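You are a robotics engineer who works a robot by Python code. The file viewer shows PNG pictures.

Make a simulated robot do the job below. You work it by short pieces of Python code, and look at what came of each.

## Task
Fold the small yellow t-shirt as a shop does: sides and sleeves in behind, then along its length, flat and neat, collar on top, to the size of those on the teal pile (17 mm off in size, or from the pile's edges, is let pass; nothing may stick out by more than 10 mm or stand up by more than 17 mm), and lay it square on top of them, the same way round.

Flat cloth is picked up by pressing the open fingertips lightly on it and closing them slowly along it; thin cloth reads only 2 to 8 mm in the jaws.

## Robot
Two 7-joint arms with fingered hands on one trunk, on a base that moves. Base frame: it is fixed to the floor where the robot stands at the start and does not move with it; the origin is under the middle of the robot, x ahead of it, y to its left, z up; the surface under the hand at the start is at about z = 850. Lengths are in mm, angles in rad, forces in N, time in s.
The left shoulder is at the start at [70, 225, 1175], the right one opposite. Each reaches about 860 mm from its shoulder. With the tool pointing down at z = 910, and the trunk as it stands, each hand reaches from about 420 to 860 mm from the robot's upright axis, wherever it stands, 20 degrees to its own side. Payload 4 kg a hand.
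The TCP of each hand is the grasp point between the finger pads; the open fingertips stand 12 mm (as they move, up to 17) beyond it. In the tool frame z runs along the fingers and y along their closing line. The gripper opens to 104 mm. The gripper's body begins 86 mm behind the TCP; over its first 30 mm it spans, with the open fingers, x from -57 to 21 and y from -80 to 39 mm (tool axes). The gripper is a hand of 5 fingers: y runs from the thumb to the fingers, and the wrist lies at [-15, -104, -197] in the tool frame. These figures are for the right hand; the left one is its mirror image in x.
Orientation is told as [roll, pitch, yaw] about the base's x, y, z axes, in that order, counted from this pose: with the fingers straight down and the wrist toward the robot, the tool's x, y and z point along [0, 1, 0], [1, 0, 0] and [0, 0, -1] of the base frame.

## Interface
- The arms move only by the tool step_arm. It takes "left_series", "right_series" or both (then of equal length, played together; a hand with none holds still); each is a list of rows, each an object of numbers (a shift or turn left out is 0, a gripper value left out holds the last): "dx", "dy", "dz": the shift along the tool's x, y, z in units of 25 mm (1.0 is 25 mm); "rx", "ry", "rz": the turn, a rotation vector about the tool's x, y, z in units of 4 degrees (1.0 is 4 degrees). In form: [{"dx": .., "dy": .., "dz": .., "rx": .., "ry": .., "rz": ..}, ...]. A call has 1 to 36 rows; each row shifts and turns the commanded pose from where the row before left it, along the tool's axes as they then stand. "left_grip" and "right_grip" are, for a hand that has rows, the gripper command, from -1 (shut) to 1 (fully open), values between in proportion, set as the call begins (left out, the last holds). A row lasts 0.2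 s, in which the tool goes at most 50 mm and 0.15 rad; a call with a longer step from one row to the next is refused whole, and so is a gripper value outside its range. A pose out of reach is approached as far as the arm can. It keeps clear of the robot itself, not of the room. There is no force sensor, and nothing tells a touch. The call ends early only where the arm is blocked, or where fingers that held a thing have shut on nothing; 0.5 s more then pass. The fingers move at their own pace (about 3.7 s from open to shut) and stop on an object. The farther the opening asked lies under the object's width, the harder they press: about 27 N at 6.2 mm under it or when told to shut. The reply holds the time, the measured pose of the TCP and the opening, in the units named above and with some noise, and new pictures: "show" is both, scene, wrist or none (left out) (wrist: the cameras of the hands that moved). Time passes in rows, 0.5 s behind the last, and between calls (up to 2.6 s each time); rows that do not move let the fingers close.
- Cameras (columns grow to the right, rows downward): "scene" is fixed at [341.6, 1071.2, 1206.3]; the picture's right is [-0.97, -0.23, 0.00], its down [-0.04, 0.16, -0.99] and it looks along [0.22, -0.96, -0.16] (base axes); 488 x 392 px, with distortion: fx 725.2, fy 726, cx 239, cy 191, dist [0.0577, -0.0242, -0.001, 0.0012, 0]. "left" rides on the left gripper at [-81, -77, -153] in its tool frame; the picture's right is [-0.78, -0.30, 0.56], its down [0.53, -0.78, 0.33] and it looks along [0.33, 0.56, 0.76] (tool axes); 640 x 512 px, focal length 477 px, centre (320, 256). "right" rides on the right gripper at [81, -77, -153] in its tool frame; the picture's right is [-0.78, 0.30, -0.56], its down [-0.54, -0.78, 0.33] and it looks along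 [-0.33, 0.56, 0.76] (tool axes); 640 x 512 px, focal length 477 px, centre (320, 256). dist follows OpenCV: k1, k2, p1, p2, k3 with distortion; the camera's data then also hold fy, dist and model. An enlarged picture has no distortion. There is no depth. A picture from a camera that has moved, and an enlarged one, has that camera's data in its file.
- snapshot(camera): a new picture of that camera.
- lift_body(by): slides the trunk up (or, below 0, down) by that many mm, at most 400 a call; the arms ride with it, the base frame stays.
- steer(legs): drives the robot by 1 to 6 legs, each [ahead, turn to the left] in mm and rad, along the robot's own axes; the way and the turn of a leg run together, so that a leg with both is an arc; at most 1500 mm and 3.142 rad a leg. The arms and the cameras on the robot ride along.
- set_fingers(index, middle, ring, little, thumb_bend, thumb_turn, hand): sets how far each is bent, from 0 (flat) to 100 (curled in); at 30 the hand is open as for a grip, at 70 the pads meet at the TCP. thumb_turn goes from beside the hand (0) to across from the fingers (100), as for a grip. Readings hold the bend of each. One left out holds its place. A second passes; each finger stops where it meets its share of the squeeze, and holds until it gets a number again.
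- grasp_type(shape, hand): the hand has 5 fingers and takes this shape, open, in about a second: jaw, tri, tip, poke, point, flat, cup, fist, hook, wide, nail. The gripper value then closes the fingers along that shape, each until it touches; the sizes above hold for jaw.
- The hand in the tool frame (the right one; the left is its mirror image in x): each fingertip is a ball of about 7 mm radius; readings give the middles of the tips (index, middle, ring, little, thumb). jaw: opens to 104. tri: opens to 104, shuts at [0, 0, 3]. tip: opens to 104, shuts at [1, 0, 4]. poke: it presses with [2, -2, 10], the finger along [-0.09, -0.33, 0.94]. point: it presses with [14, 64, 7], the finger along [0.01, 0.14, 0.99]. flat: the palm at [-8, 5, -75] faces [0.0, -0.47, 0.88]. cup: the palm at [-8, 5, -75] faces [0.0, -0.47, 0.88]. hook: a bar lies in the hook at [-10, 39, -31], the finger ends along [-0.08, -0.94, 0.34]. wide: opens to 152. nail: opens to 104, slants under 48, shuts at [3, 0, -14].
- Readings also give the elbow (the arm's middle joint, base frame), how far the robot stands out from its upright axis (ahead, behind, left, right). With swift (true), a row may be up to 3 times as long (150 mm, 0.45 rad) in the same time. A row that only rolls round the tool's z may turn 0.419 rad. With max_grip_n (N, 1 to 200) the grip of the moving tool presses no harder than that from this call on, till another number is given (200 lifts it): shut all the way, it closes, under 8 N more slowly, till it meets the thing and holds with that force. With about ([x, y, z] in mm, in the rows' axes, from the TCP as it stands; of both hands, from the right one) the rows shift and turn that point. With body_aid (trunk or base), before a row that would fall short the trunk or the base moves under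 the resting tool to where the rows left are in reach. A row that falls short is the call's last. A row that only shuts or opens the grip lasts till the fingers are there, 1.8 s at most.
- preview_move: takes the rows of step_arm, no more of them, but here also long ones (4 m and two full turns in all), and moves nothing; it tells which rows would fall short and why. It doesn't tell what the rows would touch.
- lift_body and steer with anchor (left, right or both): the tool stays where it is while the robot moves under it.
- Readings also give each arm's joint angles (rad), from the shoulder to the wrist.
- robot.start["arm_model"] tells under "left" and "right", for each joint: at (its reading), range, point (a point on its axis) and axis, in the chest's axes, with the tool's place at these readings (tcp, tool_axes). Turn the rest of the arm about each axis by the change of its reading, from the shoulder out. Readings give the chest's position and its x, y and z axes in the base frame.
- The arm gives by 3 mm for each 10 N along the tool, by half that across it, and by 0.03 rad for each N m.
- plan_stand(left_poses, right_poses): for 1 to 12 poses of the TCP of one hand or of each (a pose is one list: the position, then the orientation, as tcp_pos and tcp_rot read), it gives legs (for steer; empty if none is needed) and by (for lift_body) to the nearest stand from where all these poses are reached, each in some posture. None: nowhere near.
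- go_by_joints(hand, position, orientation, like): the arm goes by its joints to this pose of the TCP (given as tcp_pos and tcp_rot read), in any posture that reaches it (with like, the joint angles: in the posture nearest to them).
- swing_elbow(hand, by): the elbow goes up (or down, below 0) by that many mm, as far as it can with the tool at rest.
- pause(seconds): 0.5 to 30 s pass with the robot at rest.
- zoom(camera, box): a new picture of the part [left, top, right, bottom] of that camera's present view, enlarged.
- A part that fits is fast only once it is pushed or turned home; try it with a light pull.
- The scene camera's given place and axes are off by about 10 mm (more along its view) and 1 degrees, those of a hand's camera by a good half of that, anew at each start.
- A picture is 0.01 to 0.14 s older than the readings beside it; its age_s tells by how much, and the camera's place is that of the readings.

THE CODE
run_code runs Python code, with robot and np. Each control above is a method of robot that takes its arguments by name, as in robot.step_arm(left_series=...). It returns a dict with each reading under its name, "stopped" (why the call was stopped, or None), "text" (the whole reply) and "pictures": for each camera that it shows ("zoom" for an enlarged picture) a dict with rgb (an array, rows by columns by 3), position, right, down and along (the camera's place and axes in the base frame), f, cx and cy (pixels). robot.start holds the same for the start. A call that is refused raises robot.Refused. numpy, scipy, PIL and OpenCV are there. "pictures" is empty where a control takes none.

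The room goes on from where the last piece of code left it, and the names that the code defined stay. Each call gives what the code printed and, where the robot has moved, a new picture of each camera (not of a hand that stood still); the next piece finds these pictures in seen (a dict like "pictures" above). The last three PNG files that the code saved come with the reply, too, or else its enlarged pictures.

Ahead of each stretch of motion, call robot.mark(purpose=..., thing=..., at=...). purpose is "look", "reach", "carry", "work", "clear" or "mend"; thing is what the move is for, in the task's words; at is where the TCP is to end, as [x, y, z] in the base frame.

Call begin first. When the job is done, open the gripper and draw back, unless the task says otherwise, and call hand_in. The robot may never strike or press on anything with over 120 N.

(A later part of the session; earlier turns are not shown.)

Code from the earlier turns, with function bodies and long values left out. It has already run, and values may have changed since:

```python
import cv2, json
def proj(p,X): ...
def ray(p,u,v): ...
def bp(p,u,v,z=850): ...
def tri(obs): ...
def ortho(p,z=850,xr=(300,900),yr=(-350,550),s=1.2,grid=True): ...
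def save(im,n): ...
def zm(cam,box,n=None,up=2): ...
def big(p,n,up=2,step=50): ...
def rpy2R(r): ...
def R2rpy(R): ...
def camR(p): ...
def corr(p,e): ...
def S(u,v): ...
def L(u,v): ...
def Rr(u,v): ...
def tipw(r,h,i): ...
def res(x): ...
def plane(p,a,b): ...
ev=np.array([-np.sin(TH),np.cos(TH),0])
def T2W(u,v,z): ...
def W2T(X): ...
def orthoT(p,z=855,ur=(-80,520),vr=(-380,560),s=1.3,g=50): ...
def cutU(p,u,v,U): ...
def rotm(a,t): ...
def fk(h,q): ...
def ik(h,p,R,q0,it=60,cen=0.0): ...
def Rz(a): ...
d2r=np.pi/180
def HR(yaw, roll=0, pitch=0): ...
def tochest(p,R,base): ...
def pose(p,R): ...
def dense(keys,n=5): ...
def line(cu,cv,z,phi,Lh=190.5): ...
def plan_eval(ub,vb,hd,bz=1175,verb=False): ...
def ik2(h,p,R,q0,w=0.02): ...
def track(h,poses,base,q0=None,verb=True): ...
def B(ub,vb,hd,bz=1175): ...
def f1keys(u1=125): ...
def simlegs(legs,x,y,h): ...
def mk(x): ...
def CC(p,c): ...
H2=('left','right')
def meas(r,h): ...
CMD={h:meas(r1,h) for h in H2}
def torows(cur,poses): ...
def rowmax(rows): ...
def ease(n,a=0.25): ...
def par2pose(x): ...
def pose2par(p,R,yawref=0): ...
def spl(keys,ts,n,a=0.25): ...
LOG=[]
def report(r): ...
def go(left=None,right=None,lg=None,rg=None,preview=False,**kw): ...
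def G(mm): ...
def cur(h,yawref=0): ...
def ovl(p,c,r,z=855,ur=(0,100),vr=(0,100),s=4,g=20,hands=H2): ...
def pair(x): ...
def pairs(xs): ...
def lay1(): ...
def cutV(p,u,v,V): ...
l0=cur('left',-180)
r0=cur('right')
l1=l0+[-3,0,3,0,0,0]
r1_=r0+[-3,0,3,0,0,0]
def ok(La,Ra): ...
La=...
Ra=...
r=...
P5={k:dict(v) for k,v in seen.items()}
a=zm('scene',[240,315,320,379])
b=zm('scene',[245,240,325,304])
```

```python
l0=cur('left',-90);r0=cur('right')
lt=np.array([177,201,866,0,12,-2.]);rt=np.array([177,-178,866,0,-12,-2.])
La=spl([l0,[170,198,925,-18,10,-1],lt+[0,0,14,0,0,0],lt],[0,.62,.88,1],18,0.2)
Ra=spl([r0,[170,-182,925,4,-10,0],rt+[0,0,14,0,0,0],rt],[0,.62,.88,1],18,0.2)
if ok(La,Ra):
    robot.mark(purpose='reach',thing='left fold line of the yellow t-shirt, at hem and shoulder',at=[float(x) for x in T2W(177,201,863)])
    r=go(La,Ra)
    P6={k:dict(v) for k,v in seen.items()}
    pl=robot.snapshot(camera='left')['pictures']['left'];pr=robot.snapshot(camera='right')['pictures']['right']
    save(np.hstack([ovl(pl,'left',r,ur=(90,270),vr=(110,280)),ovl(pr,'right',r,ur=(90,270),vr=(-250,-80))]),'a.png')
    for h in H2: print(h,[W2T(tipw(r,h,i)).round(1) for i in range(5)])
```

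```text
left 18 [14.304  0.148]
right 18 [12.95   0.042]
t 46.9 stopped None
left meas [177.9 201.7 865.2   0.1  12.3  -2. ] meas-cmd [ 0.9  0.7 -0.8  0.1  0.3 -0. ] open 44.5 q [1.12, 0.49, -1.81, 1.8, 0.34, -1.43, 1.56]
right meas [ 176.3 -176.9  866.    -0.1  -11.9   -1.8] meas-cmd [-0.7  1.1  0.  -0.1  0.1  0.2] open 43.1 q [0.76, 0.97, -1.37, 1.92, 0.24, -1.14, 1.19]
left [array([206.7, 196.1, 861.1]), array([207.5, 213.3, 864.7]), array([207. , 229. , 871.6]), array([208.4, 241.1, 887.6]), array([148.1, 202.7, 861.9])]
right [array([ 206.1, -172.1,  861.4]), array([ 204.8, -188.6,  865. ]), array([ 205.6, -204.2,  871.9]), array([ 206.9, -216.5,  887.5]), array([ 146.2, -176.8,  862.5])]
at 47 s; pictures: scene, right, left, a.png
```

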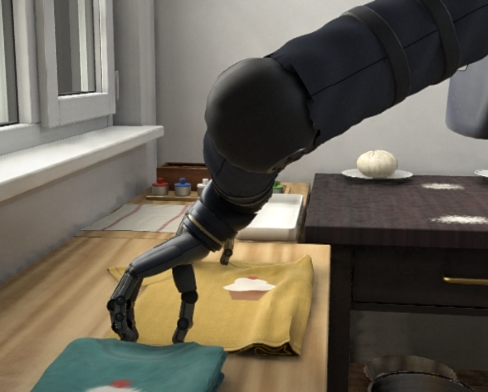

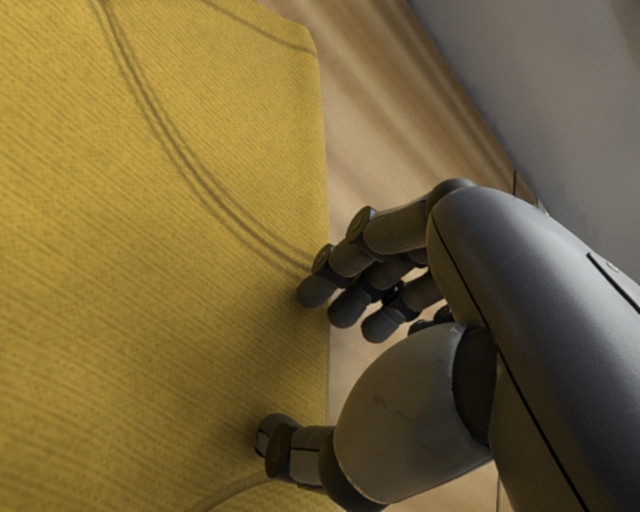

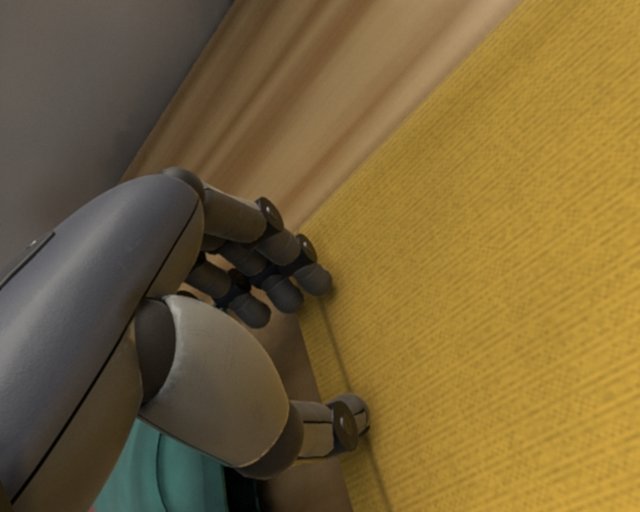

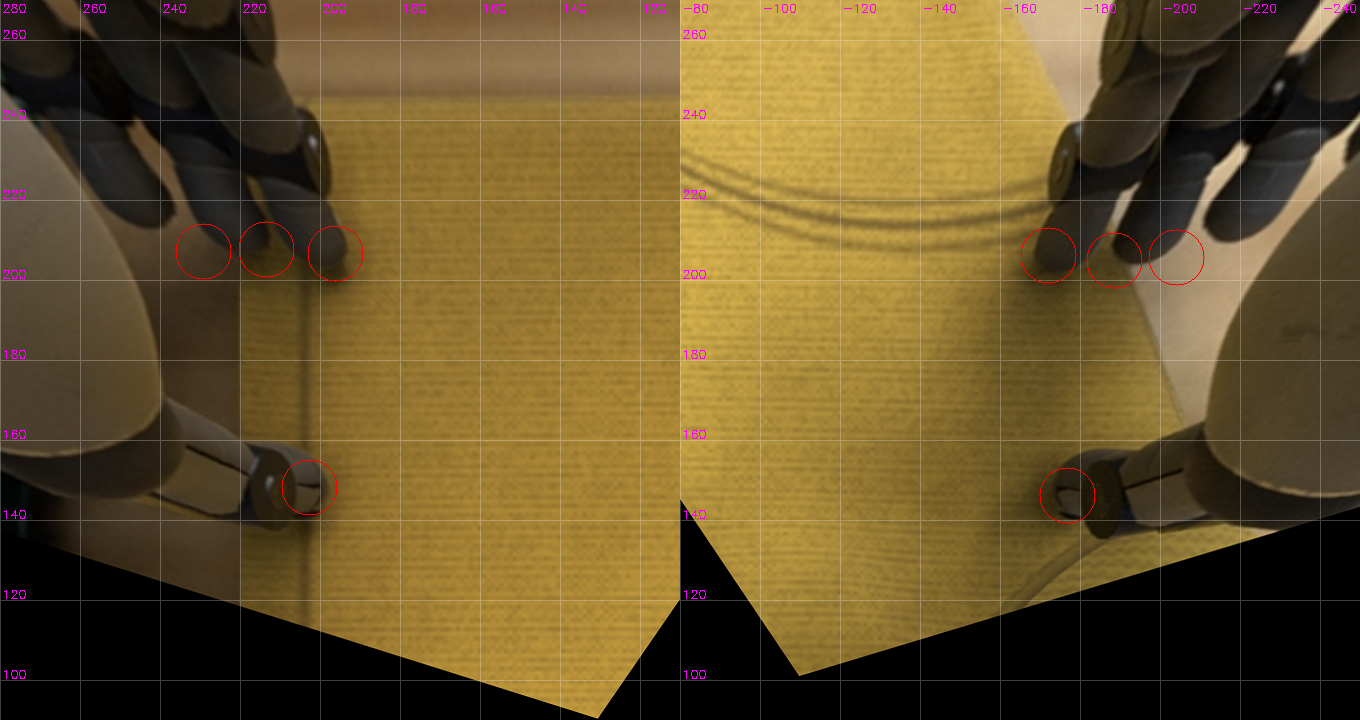

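```python
lp=np.array([177,202,862.5,0,12,-2.]);rp=np.array([177.5,-181,862,0,-12,-2.])
r=go([lp+[0,0,2,0,0,0],lp],[rp+[0,0,2.5,0,0,0],rp])
sh=[min(1,(k+1)/8)*21 for k in range(10)]
r=go([lp-[s_,0,0,0,0,0] for s_ in sh],[rp-[s_,0,0,0,0,0] for s_ in sh],-1,-1)
for h in H2: print(h,r[h+'_bend'],r[h+'_fingertips'],[W2T(tipw(r,h,i)).round(1) for i in (0,1,4)])
a=zm('left',[230,230,480,460]);b=zm('right',[200,240,450,470])
save(np.hstack([a['rgb'],b['rgb']]),'a.png')
a=zm('scene',[90,200,340,390],'b.png')
```

```text
t 47.8 stopped None
left meas [177.5 201.9 863.5   0.1  12.2  -2.2] meas-cmd [ 0.5 -0.1  1.   0.1  0.2 -0.2] open 44.5 q [1.11, 0.49, -1.81, 1.8, 0.33, -1.42, 1.56]
right meas [ 176.7 -180.   864.2   -0.3  -11.8   -1.8] meas-cmd [-0.8  1.   2.2 -0.3  0.2  0.2] open 43.4 q [0.76, 0.97, -1.37, 1.9, 0.24, -1.13, 1.18]
t 50.3 stopped None
left meas [157.5 202.4 864.3   0.1  12.1  -2.3] meas-cmd [ 1.5  0.4  1.8  0.1  0.1 -0.3] open 0.0 q [1.09, 0.5, -1.82, 1.87, 0.3, -1.47, 1.59]
right meas [ 156.1 -179.6  864.2   -0.2  -11.8   -2. ] meas-cmd [-0.4  1.4  2.2 -0.2  0.2 -0. ] open 0.0 q [0.75, 1.01, -1.4, 1.97, 0.2, -1.15, 1.23]
left [68.0, 71.0, 72.0, 72.0, 70.0, 100.0] [[-5.6, 4.4, 5.2], [9.4, 4.1, 3.9], [28.4, 0.3, -0.2], [43.2, 1.6, -12.2], [0.3, -10.1, 3.4]] [array([162.1, 198. , 858.2]), array([161.6, 212.4, 862.6]), array([147.5, 203.4, 860.6])]
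right [68.0, 70.0, 72.0, 72.0, 69.0, 100.0] [[6.0, 4.1, 3.6], [-10.4, 4.0, 5.6], [-27.1, -0.1, 0.6], [-43.4, 1.2, -11.8], [0.1, -12.2, 3.8]] [array([ 160.4, -174.5,  859.6]), array([ 160.2, -190.9,  861. ]), array([ 144. , -180.2,  860. ])]
at 51 s; pictures: scene, right, left, a.png, b.png
```

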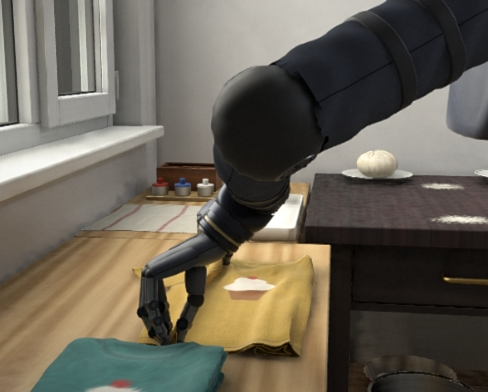

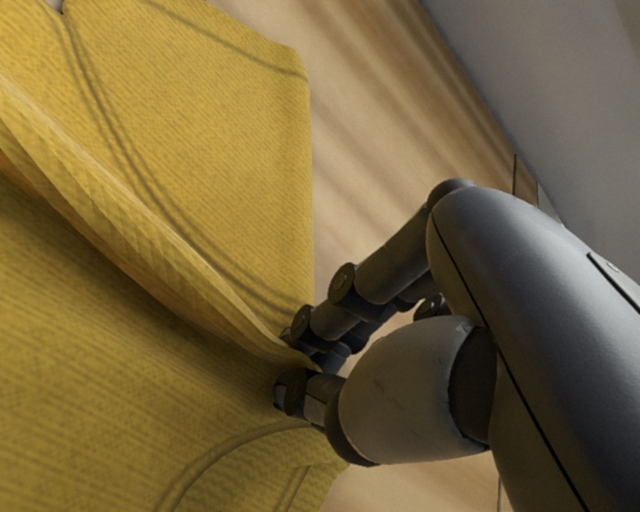

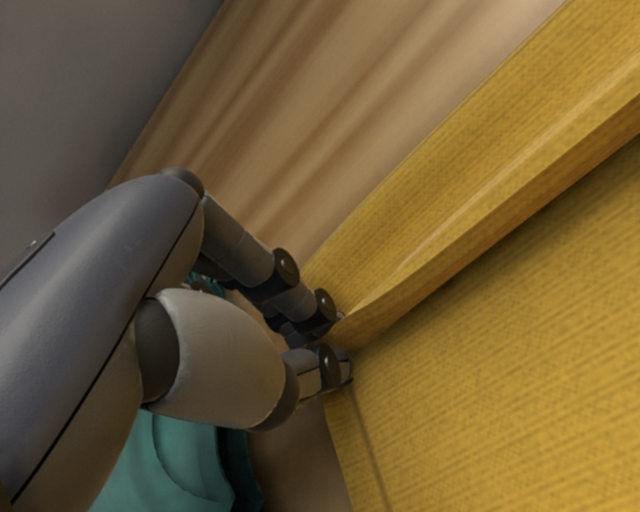

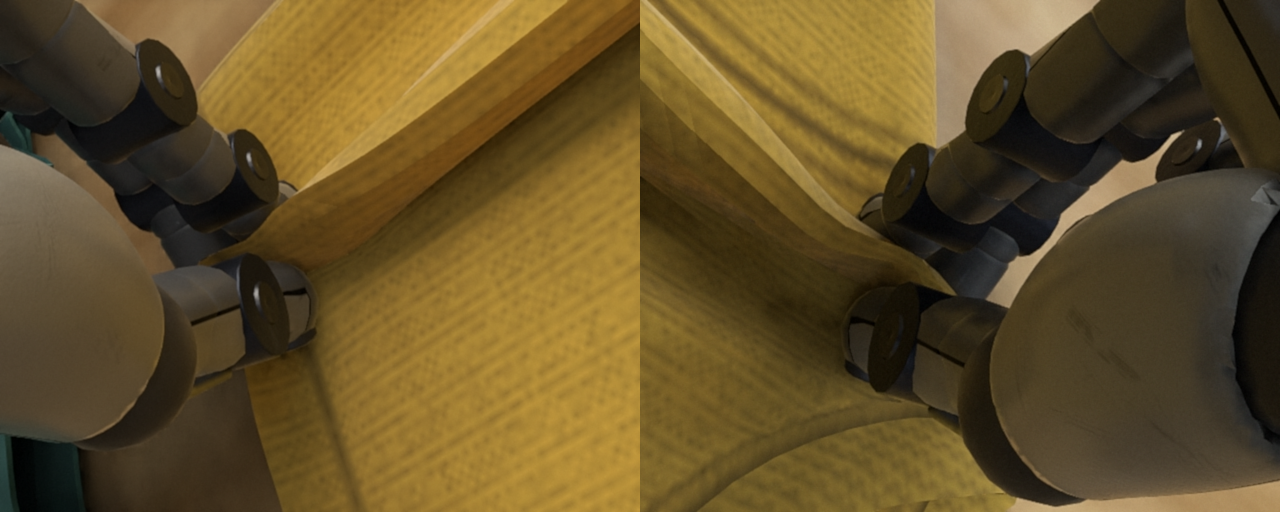

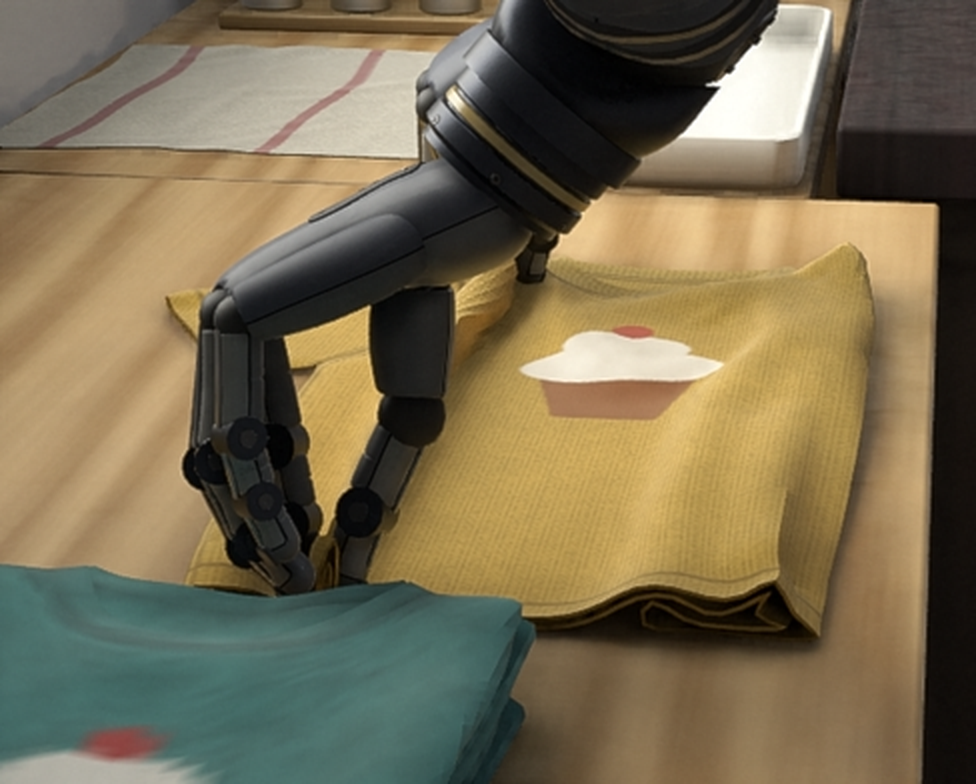

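```python
RL0=HR(0,12,-2);RR0=HR(0,-12,-2)
def pair2(x,D=385.0,vc=10.5):
    ul,zl,ur,zr,pit=x
    dv=np.sqrt(D*D-(ul-ur)**2-(zl-zr)**2)
    pL=T2W(ul,vc+dv/2,zl);pR=T2W(ur,vc-dv/2,zr);e=(pL-pR)/np.linalg.norm(pL-pR)
    ax=np.cross(ev,e);sn=np.linalg.norm(ax);Q=rotm(ax/sn,np.arcsin(sn)) if sn>1e-6 else np.eye(3)
    Q=rotm(e,pit*d2r)@Q
    return pose2par(pL,Q@RL0),pose2par(pR,Q@RR0)
def pairs2(xs,D0=385.,D1=385.):
    a=[pair2(x,D0+(D1-D0)*min(1,(i+1)/4)) for i,x in enumerate(xs)];return [i[0] for i in a],[i[1] for i in a]
m0=[156,862.5,156.5,862,0];m1=[139,888,128,899,10];m2=[104,926,70,961,25];m3=[76,955,14,1025,33]
La,Ra=pairs2(spl([m0,m1,m2,m3],[0,.22,.6,1],15,0.25),383,385)
print(La[-1],Ra[-1])
if ok(La,Ra):
    robot.mark(purpose='work',thing='fold the left side and sleeve of the yellow t-shirt in behind',at=[float(x) for x in T2W(165,203,870)])
    r=go(La,Ra)
    a=zm('scene',[130,170,380,390],'a.png')
```

```text
[ 76.         197.2357759  955.         -15.45042651  -0.06778645  29.58116899] [  14.         -176.2357759  1025.          -15.45042651  -24.06778645   29.58116899]
left 15 [12.619  0.071]
right 15 [20.106  0.071]
t 55.1 stopped None
left meas [ 76.2 196.7 954.6 -15.4   0.1  29.6] meas-cmd [ 0.2 -0.6 -0.4  0.   0.2  0. ] open 0.0 q [1.25, 0.65, -1.6, 2.0, 1.12, -1.42, 1.12]
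right meas [  13.8 -175.5 1024.6  -15.3  -23.9   29.6] meas-cmd [-0.2  0.8 -0.4  0.1  0.2  0. ] open 0.0 q [1.16, 1.04, -1.35, 2.32, 1.13, -1.93, 1.24]
at 55 s; pictures: scene, right, left, a.png
```

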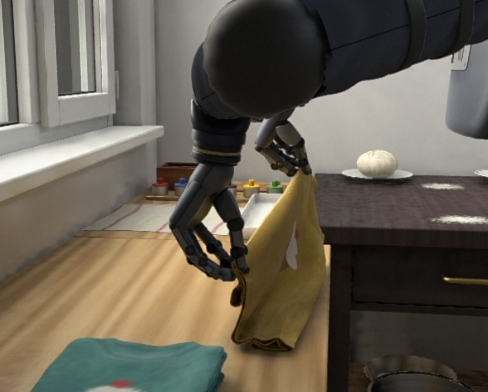

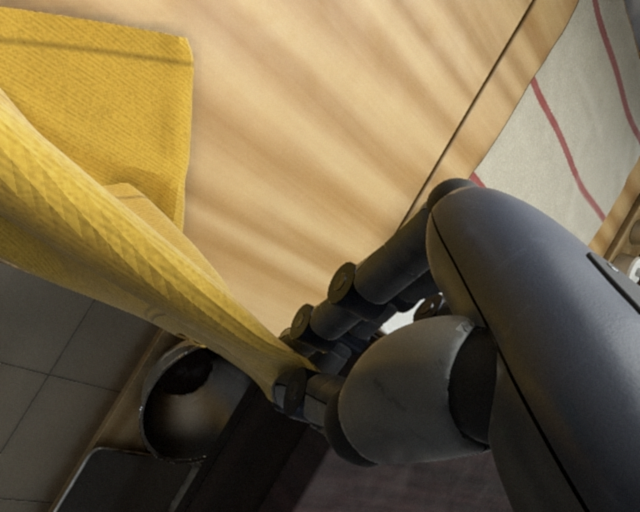

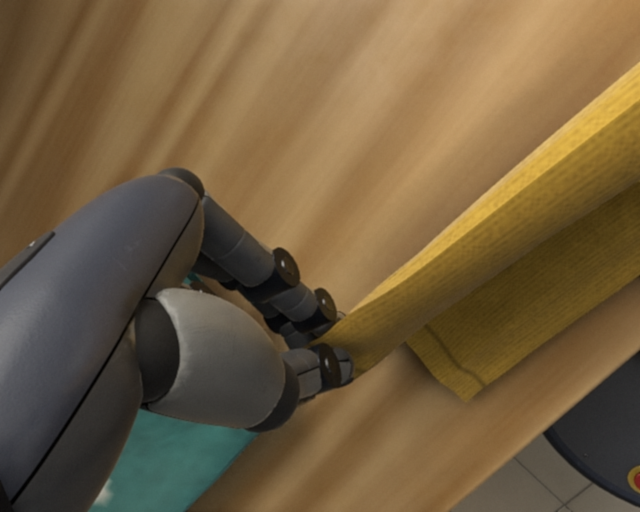

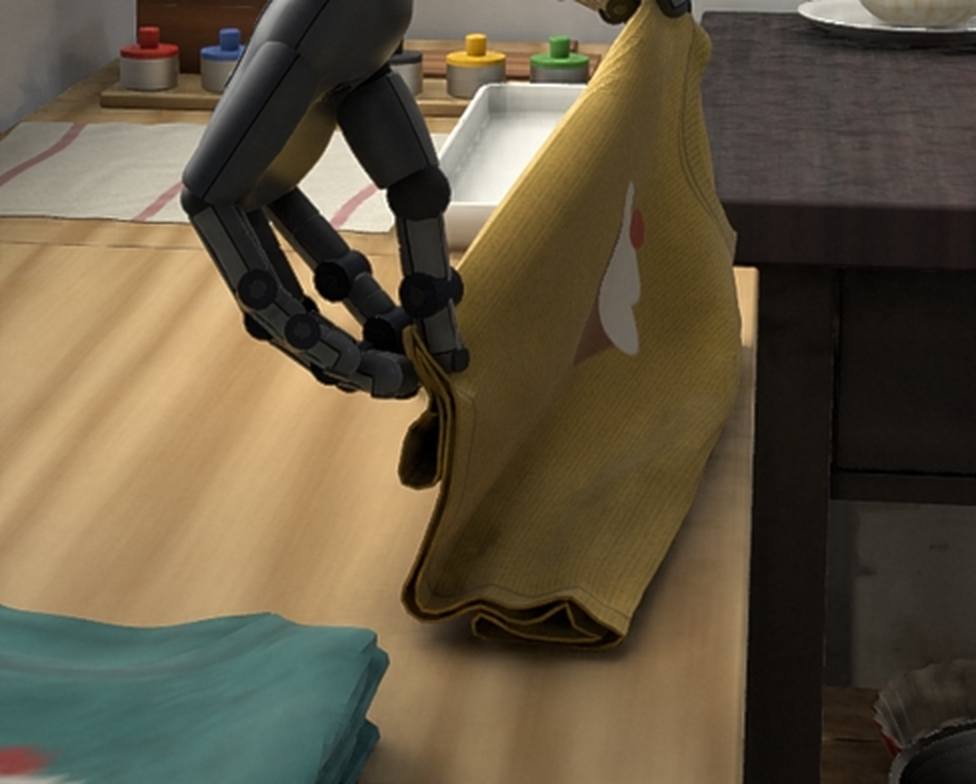

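```python
P7={k:dict(v) for k,v in seen.items()}
report(LOG[-1])
a=zm('right',[0,100,280,324],'a.png')
save(orthoT(CC(P7['right'],'right'),z=856,ur=(-60,220),vr=(-240,40),s=3.5,g=20),'b.png')
pr=CC(P7['right'],'right')
for z in (858,870,885,900): print(z,W2T(bp(pr,130,183,z)).round())
print('sleeve1 tip',W2T(bp(pr,190,38,855)).round())
```

```text
t 55.1 stopped None
left meas [ 76.2 196.7 954.6 -15.4   0.1  29.6] meas-cmd [ 0.2 -0.6 -0.4  0.   0.2  0. ] open 0.0 q [1.25, 0.65, -1.6, 2.0, 1.12, -1.42, 1.12]
right meas [  13.8 -175.5 1024.6  -15.3  -23.9   29.6] meas-cmd [-0.2  0.8 -0.4  0.1  0.2  0. ] open 0.0 q [1.16, 1.04, -1.35, 2.32, 1.13, -1.93, 1.24]
858 [  33. -139.  858.]
870 [  33. -135.  870.]
885 [  34. -130.  885.]
900 [  34. -125.  900.]
sleeve1 tip [ 125. -125.  855.]
at 56 s; pictures: a.png, b.png
```

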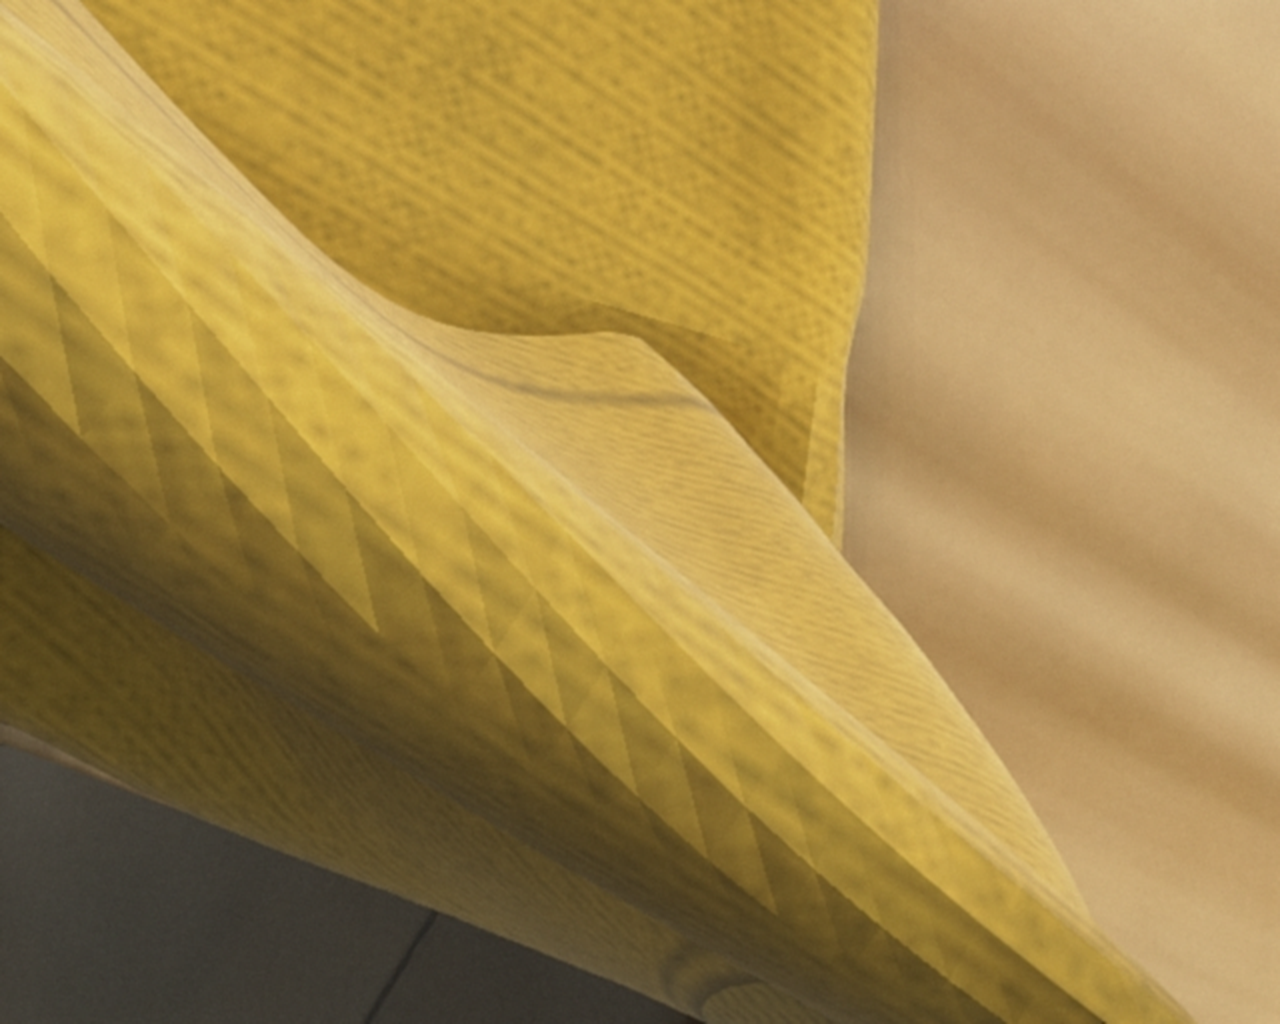

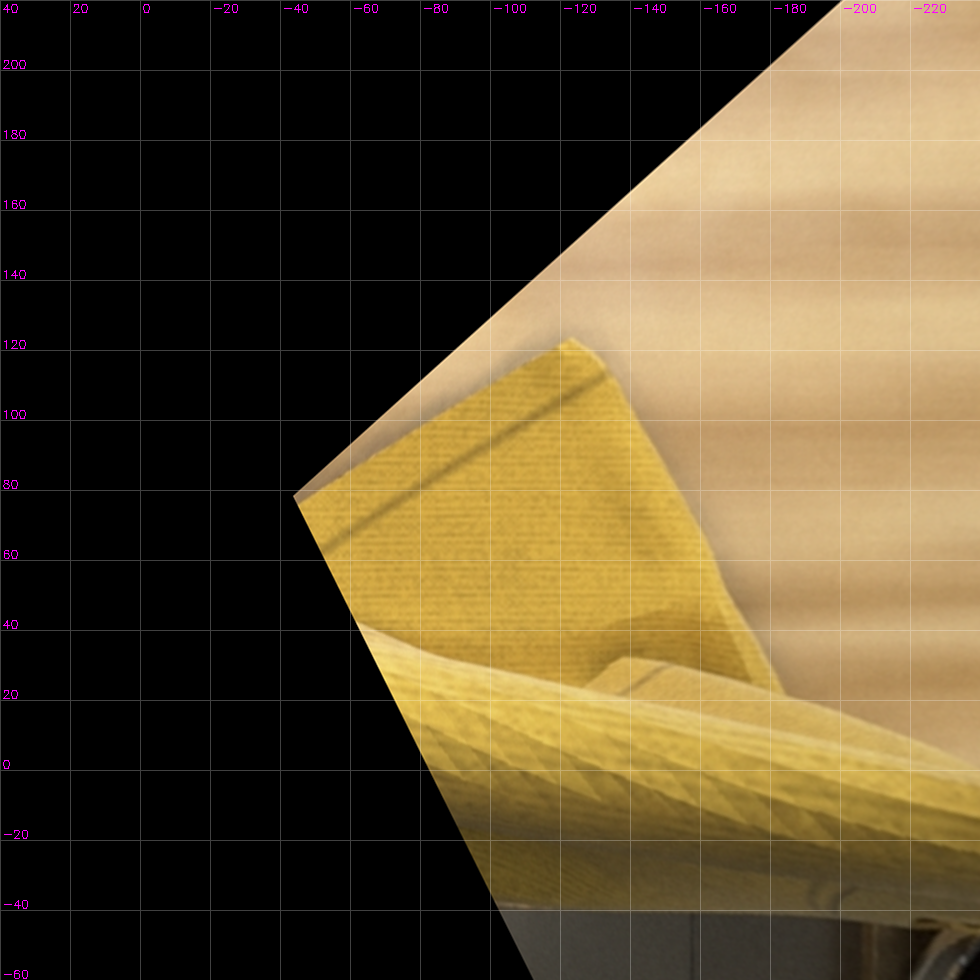

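```python
m4=[78,952,17,1017,33];m5=[84,946,36,1011,33];m6=[98,930,72,975,32]
La,Ra=pairs2(spl([m3,m4,m5,m6],[0,9,29,80],8,0.25))
if ok(La,Ra):
    r=go(La,Ra)
    a=zm('scene',[130,170,380,390],'a.png');b=zm('right',[0,60,320,316],'b.png')
```

```text
left 8 [5.756 0.026]
right 8 [14.41   0.026]
t 58.2 stopped None
left meas [ 98.8 201.5 929.2  -7.5   4.4  29.7] meas-cmd [ 0.8  0.2 -0.8  0.2  0.1  0.1] open 0.0 q [1.23, 0.6, -1.64, 1.89, 1.08, -1.43, 1.18]
right meas [  71.4 -179.4  974.8   -7.8  -19.5   29.6] meas-cmd [-0.6  0.8 -0.2 -0.1  0.2  0.1] open 0.0 q [1.16, 1.0, -1.45, 2.1, 1.03, -1.69, 1.04]
at 58 s; pictures: scene, right, left, a.png, b.png
```

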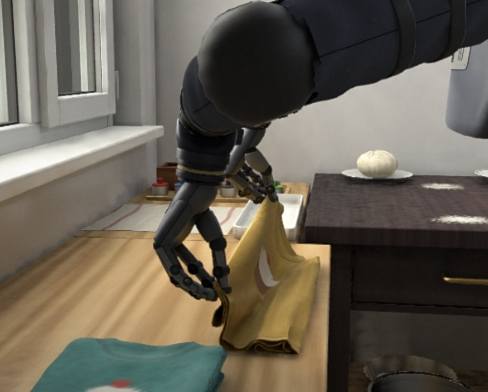

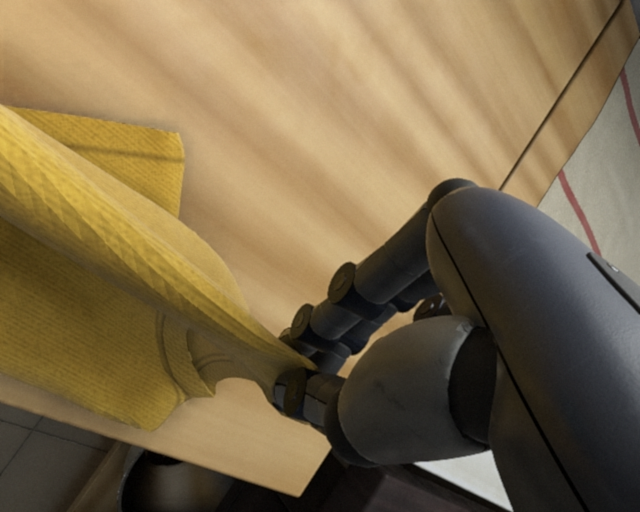

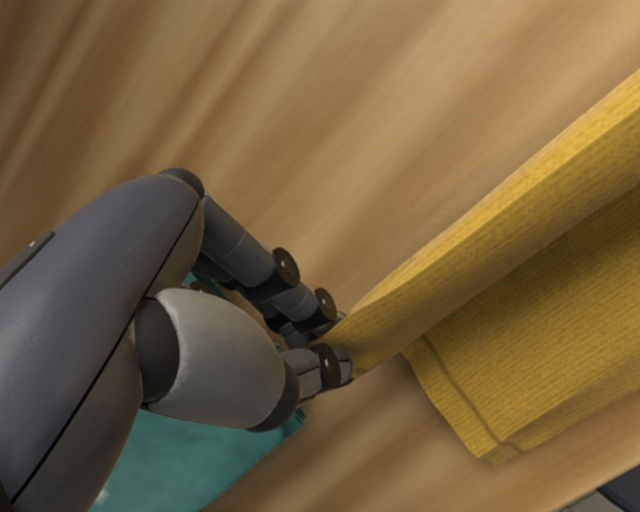

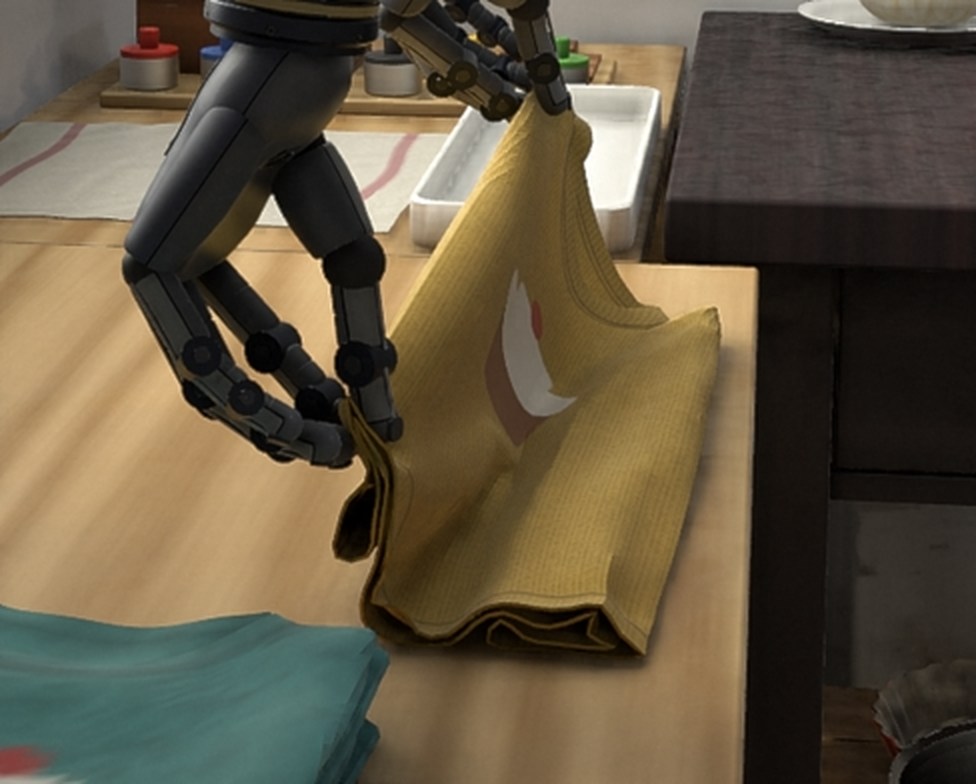

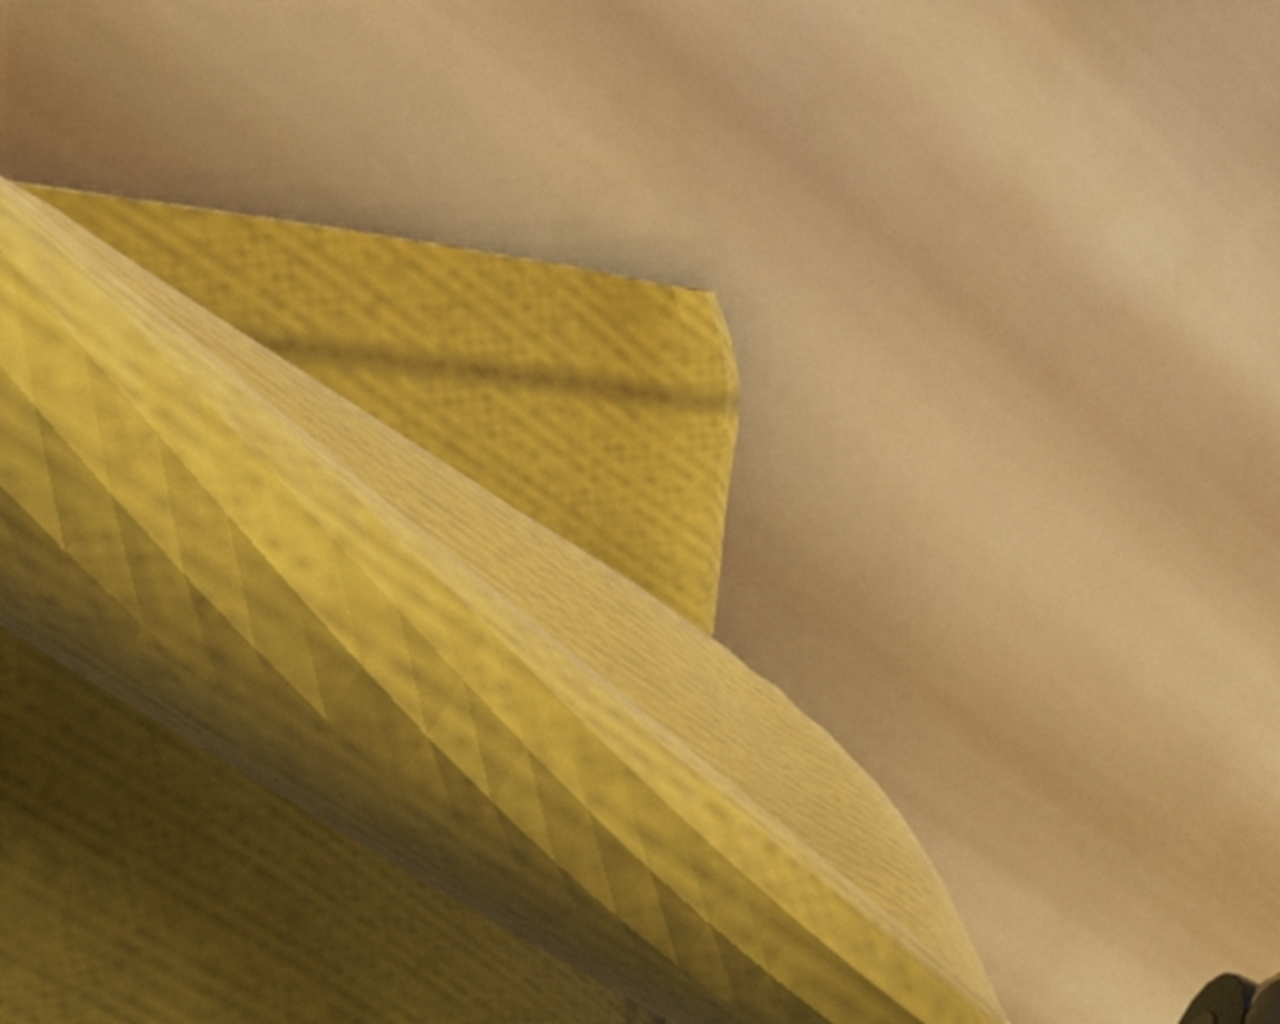

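```python
m7=[119,913,110,936,32];m8=[139,894,139,903,32];m9=[154,880,154,884,32];m10=[165,871,165,871,32]
La,Ra=pairs2(spl([m6,m7,m8,m9,m10],[0,50,92,116,134],11,0.25))
if ok(La,Ra):
    r=go(La,Ra)
    a=zm('scene',[120,220,330,388],'a.png')
```

```text
left 11 [13.706  0.022]
right 11 [17.494  0.022]
t 61.1 stopped None
left meas [165.1 202.7 869.9   0.1  12.   30. ] meas-cmd [ 0.1 -0.3 -1.1  0.1 -0.   0. ] open 0.0 q [1.18, 0.42, -1.67, 1.5, 1.03, -1.4, 1.08]
right meas [ 164.1 -180.6  870.6   -0.1  -12.2   29.9] meas-cmd [-0.9  1.4 -0.4 -0.1 -0.2 -0.1] open 0.0 q [1.04, 0.82, -1.46, 1.6, 0.98, -1.34, 0.74]
at 61 s; pictures: scene, right, left, a.png
```

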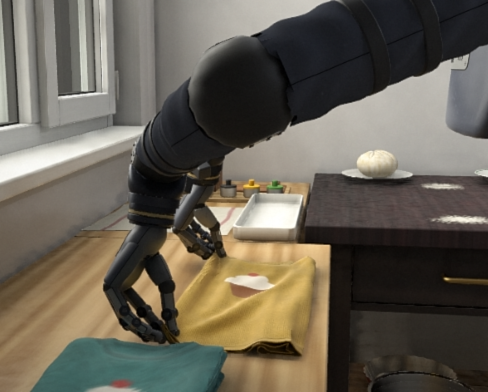

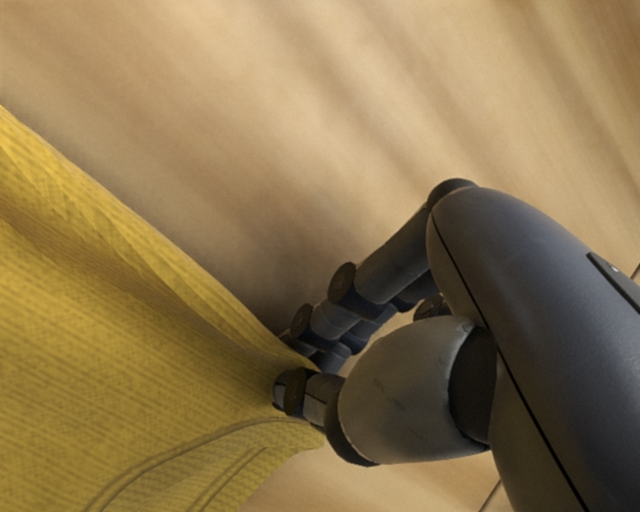

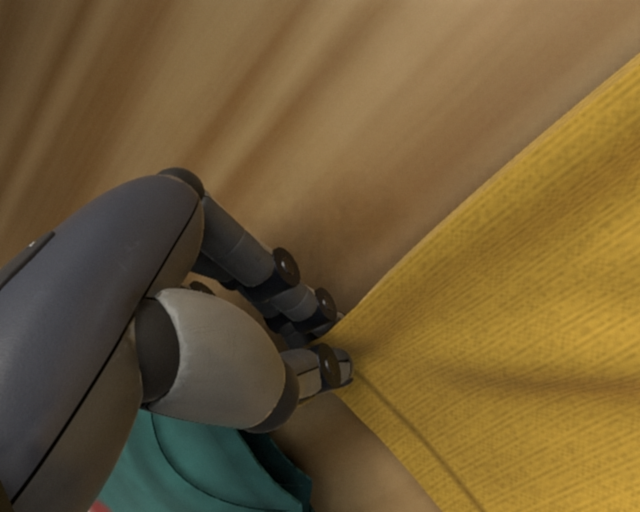

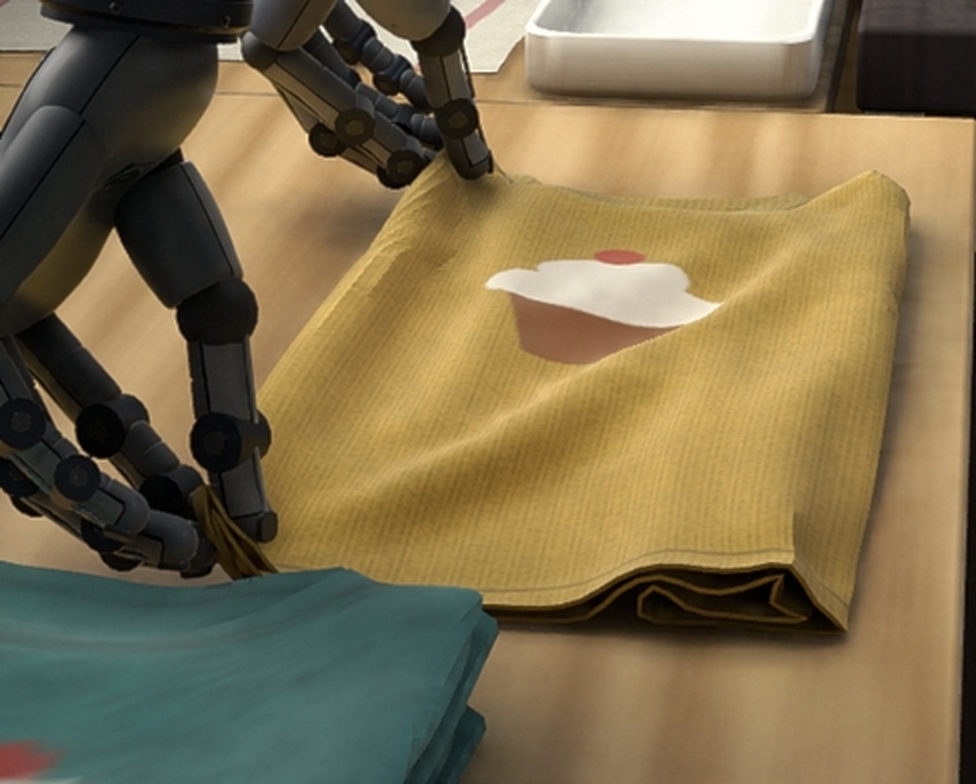

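```python
P8={k:dict(v) for k,v in seen.items()}
ims=[]
for P in (P5,P8):
    ims.append(orthoT(CC(P['scene'],'scene'),z=860,ur=(-50,230),vr=(-260,260),s=2,g=20))
save(np.vstack(ims),'a.png')
save(np.hstack([orthoT(CC(P8['left'],'left'),z=862,ur=(60,240),vr=(60,260),s=3,g=20),orthoT(CC(P8['right'],'right'),z=862,ur=(60,240),vr=(-240,-40),s=3,g=20)]),'b.png')
```

```text
at 61 s; pictures: a.png, b.png
```

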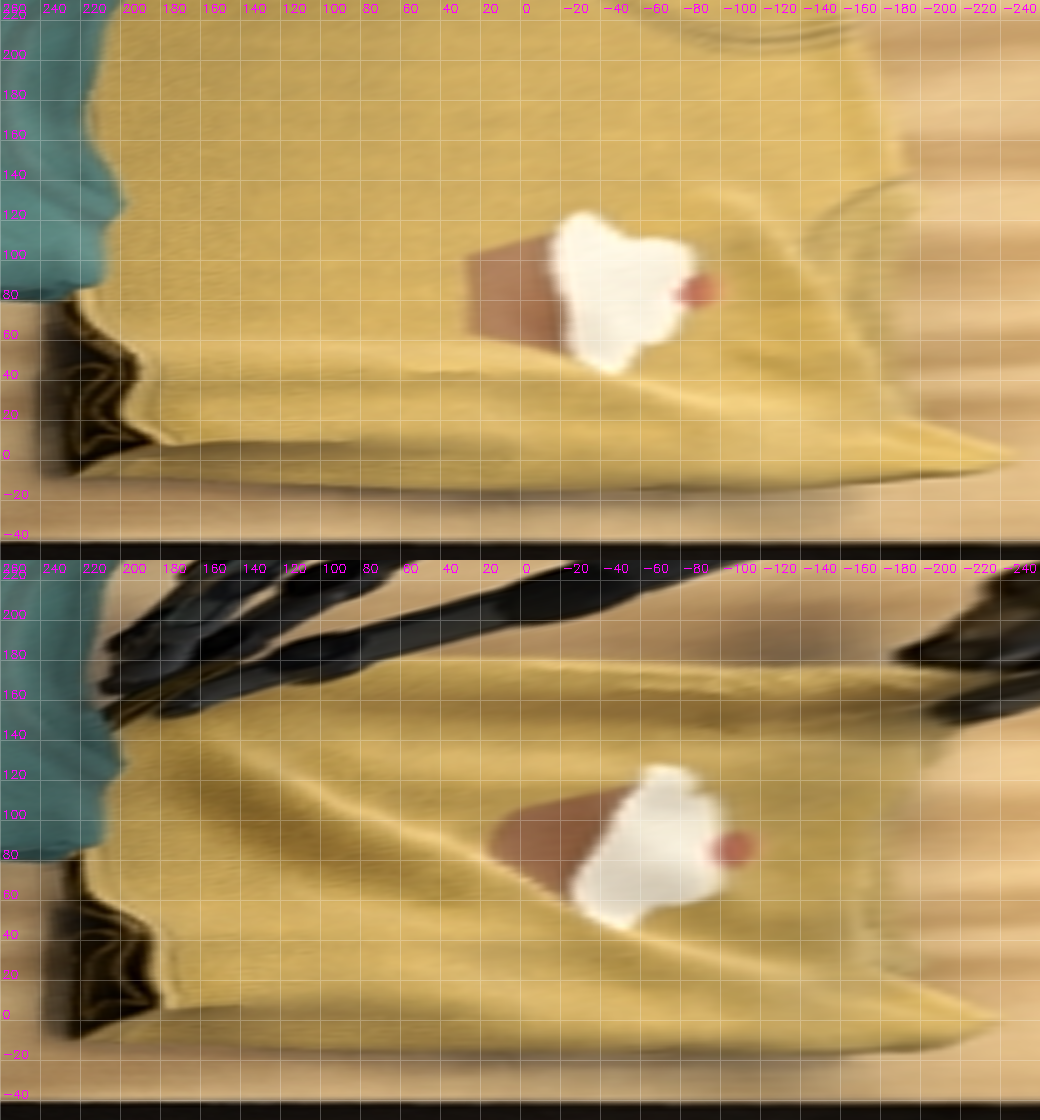

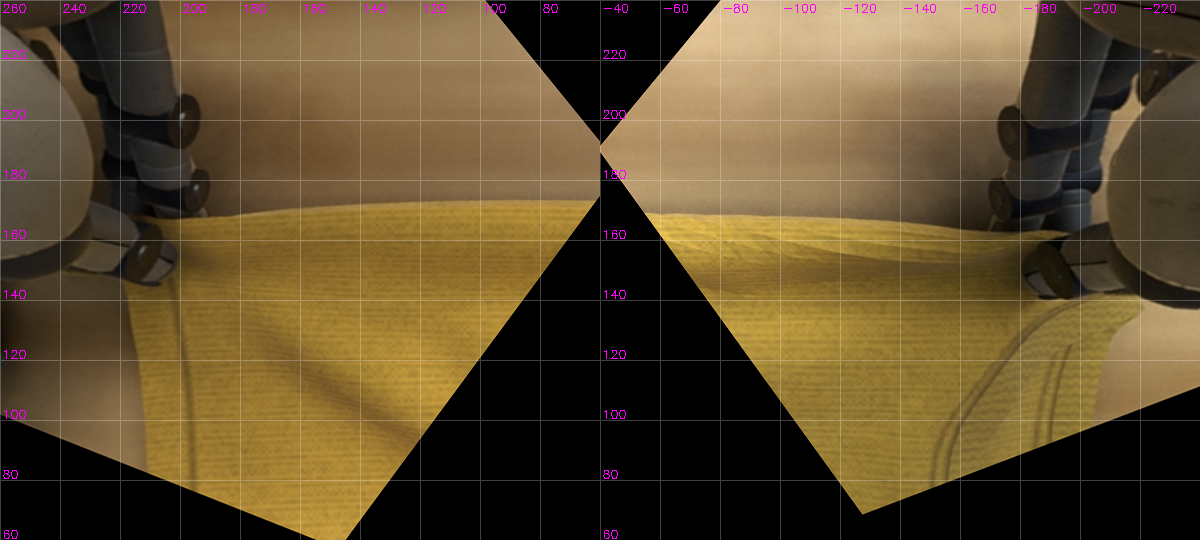

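```python
l0=cur('left');r0=cur('right')
l1=l0+[0,-6,0,0,0,0];r1_=r0+[0,-3,0,0,0,0]
r=go(list(spl([l0,l1],[0,1],3)),list(spl([r0,r1_],[0,1],3)))
a=zm('scene',[120,220,330,388],'a.png')
```

```text
t 62.2 stopped None
left meas [165.7 196.6 869.8   0.1  12.   30. ] meas-cmd [ 0.7 -0.4 -1.2  0.1 -0.   0. ] open 0.0 q [1.18, 0.4, -1.67, 1.48, 1.03, -1.41, 1.08]
right meas [ 164.2 -183.7  870.7   -0.1  -12.2   30. ] meas-cmd [-0.8  1.3 -0.3 -0.1 -0.2  0. ] open 0.0 q [1.06, 0.83, -1.48, 1.6, 0.99, -1.33, 0.74]
at 62 s; pictures: scene, left, a.png
```

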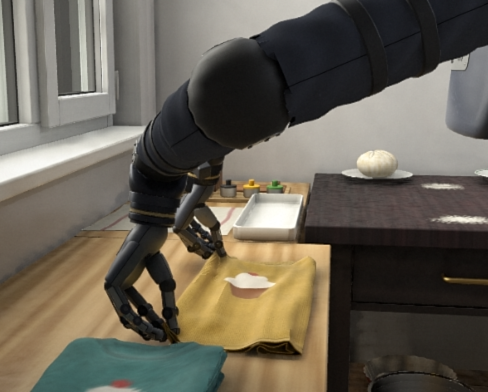

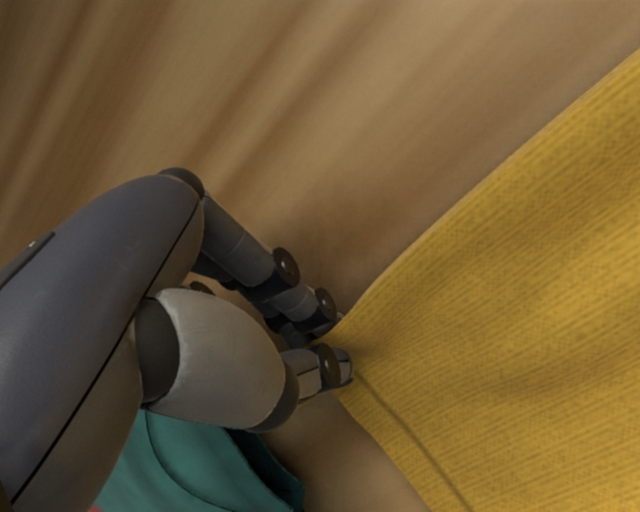

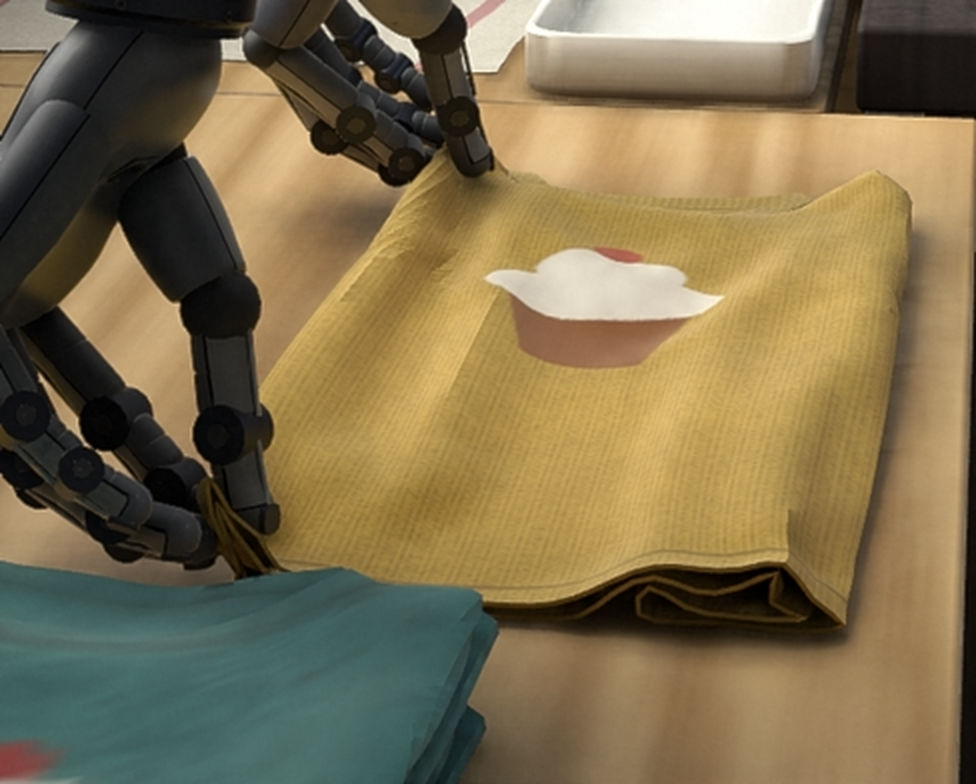

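```python
l0=cur('left');r0=cur('right')
d=np.array([4,0,4,0,0,0])
La=[l0,l0+d*.2,l0+d*.6,l0+d]+list(spl([l0+d,l0+[22,-2,30,0,0,-4],[160,185,965,-25,6,12],[75,170,1030,-80,0,0]],[0,.2,.52,1],19,0.2))
Ra=[r0,r0+d*.2,r0+d*.6,r0+d]+list(spl([r0+d,r0+[22,0,30,0,0,-4],[185,-180,965,25,-6,12],[165,-170,1030,80,0,0]],[0,.2,.52,1],19,0.2))
if ok(La,Ra):
    robot.mark(purpose='clear',thing='yellow t-shirt, second side fold',at=[float(x) for x in T2W(75,170,1030)])
    r=go(La,Ra,G(48),G(48))
    a=zm('scene',[120,220,330,388],'a.png')
```

```text
left 23 [16.057  0.141]
right 23 [14.496  0.141]
t 68.2 stopped None
left meas [  75.4  169.  1029.5  -80.     0.3    0.1] meas-cmd [ 0.4 -1.  -0.5  0.   0.3  0.1] open 48.4 q [1.44, 0.88, -1.67, 2.17, 1.45, -0.81, -0.12]
right meas [ 164.6 -169.2 1030.1   80.1    0.2   -0.1] meas-cmd [-0.4  0.8  0.1  0.1  0.2 -0.1] open 48.2 q [1.16, 1.15, -1.26, 1.72, 1.92, -1.13, -0.99]
at 68 s; pictures: scene, right, left, a.png
```

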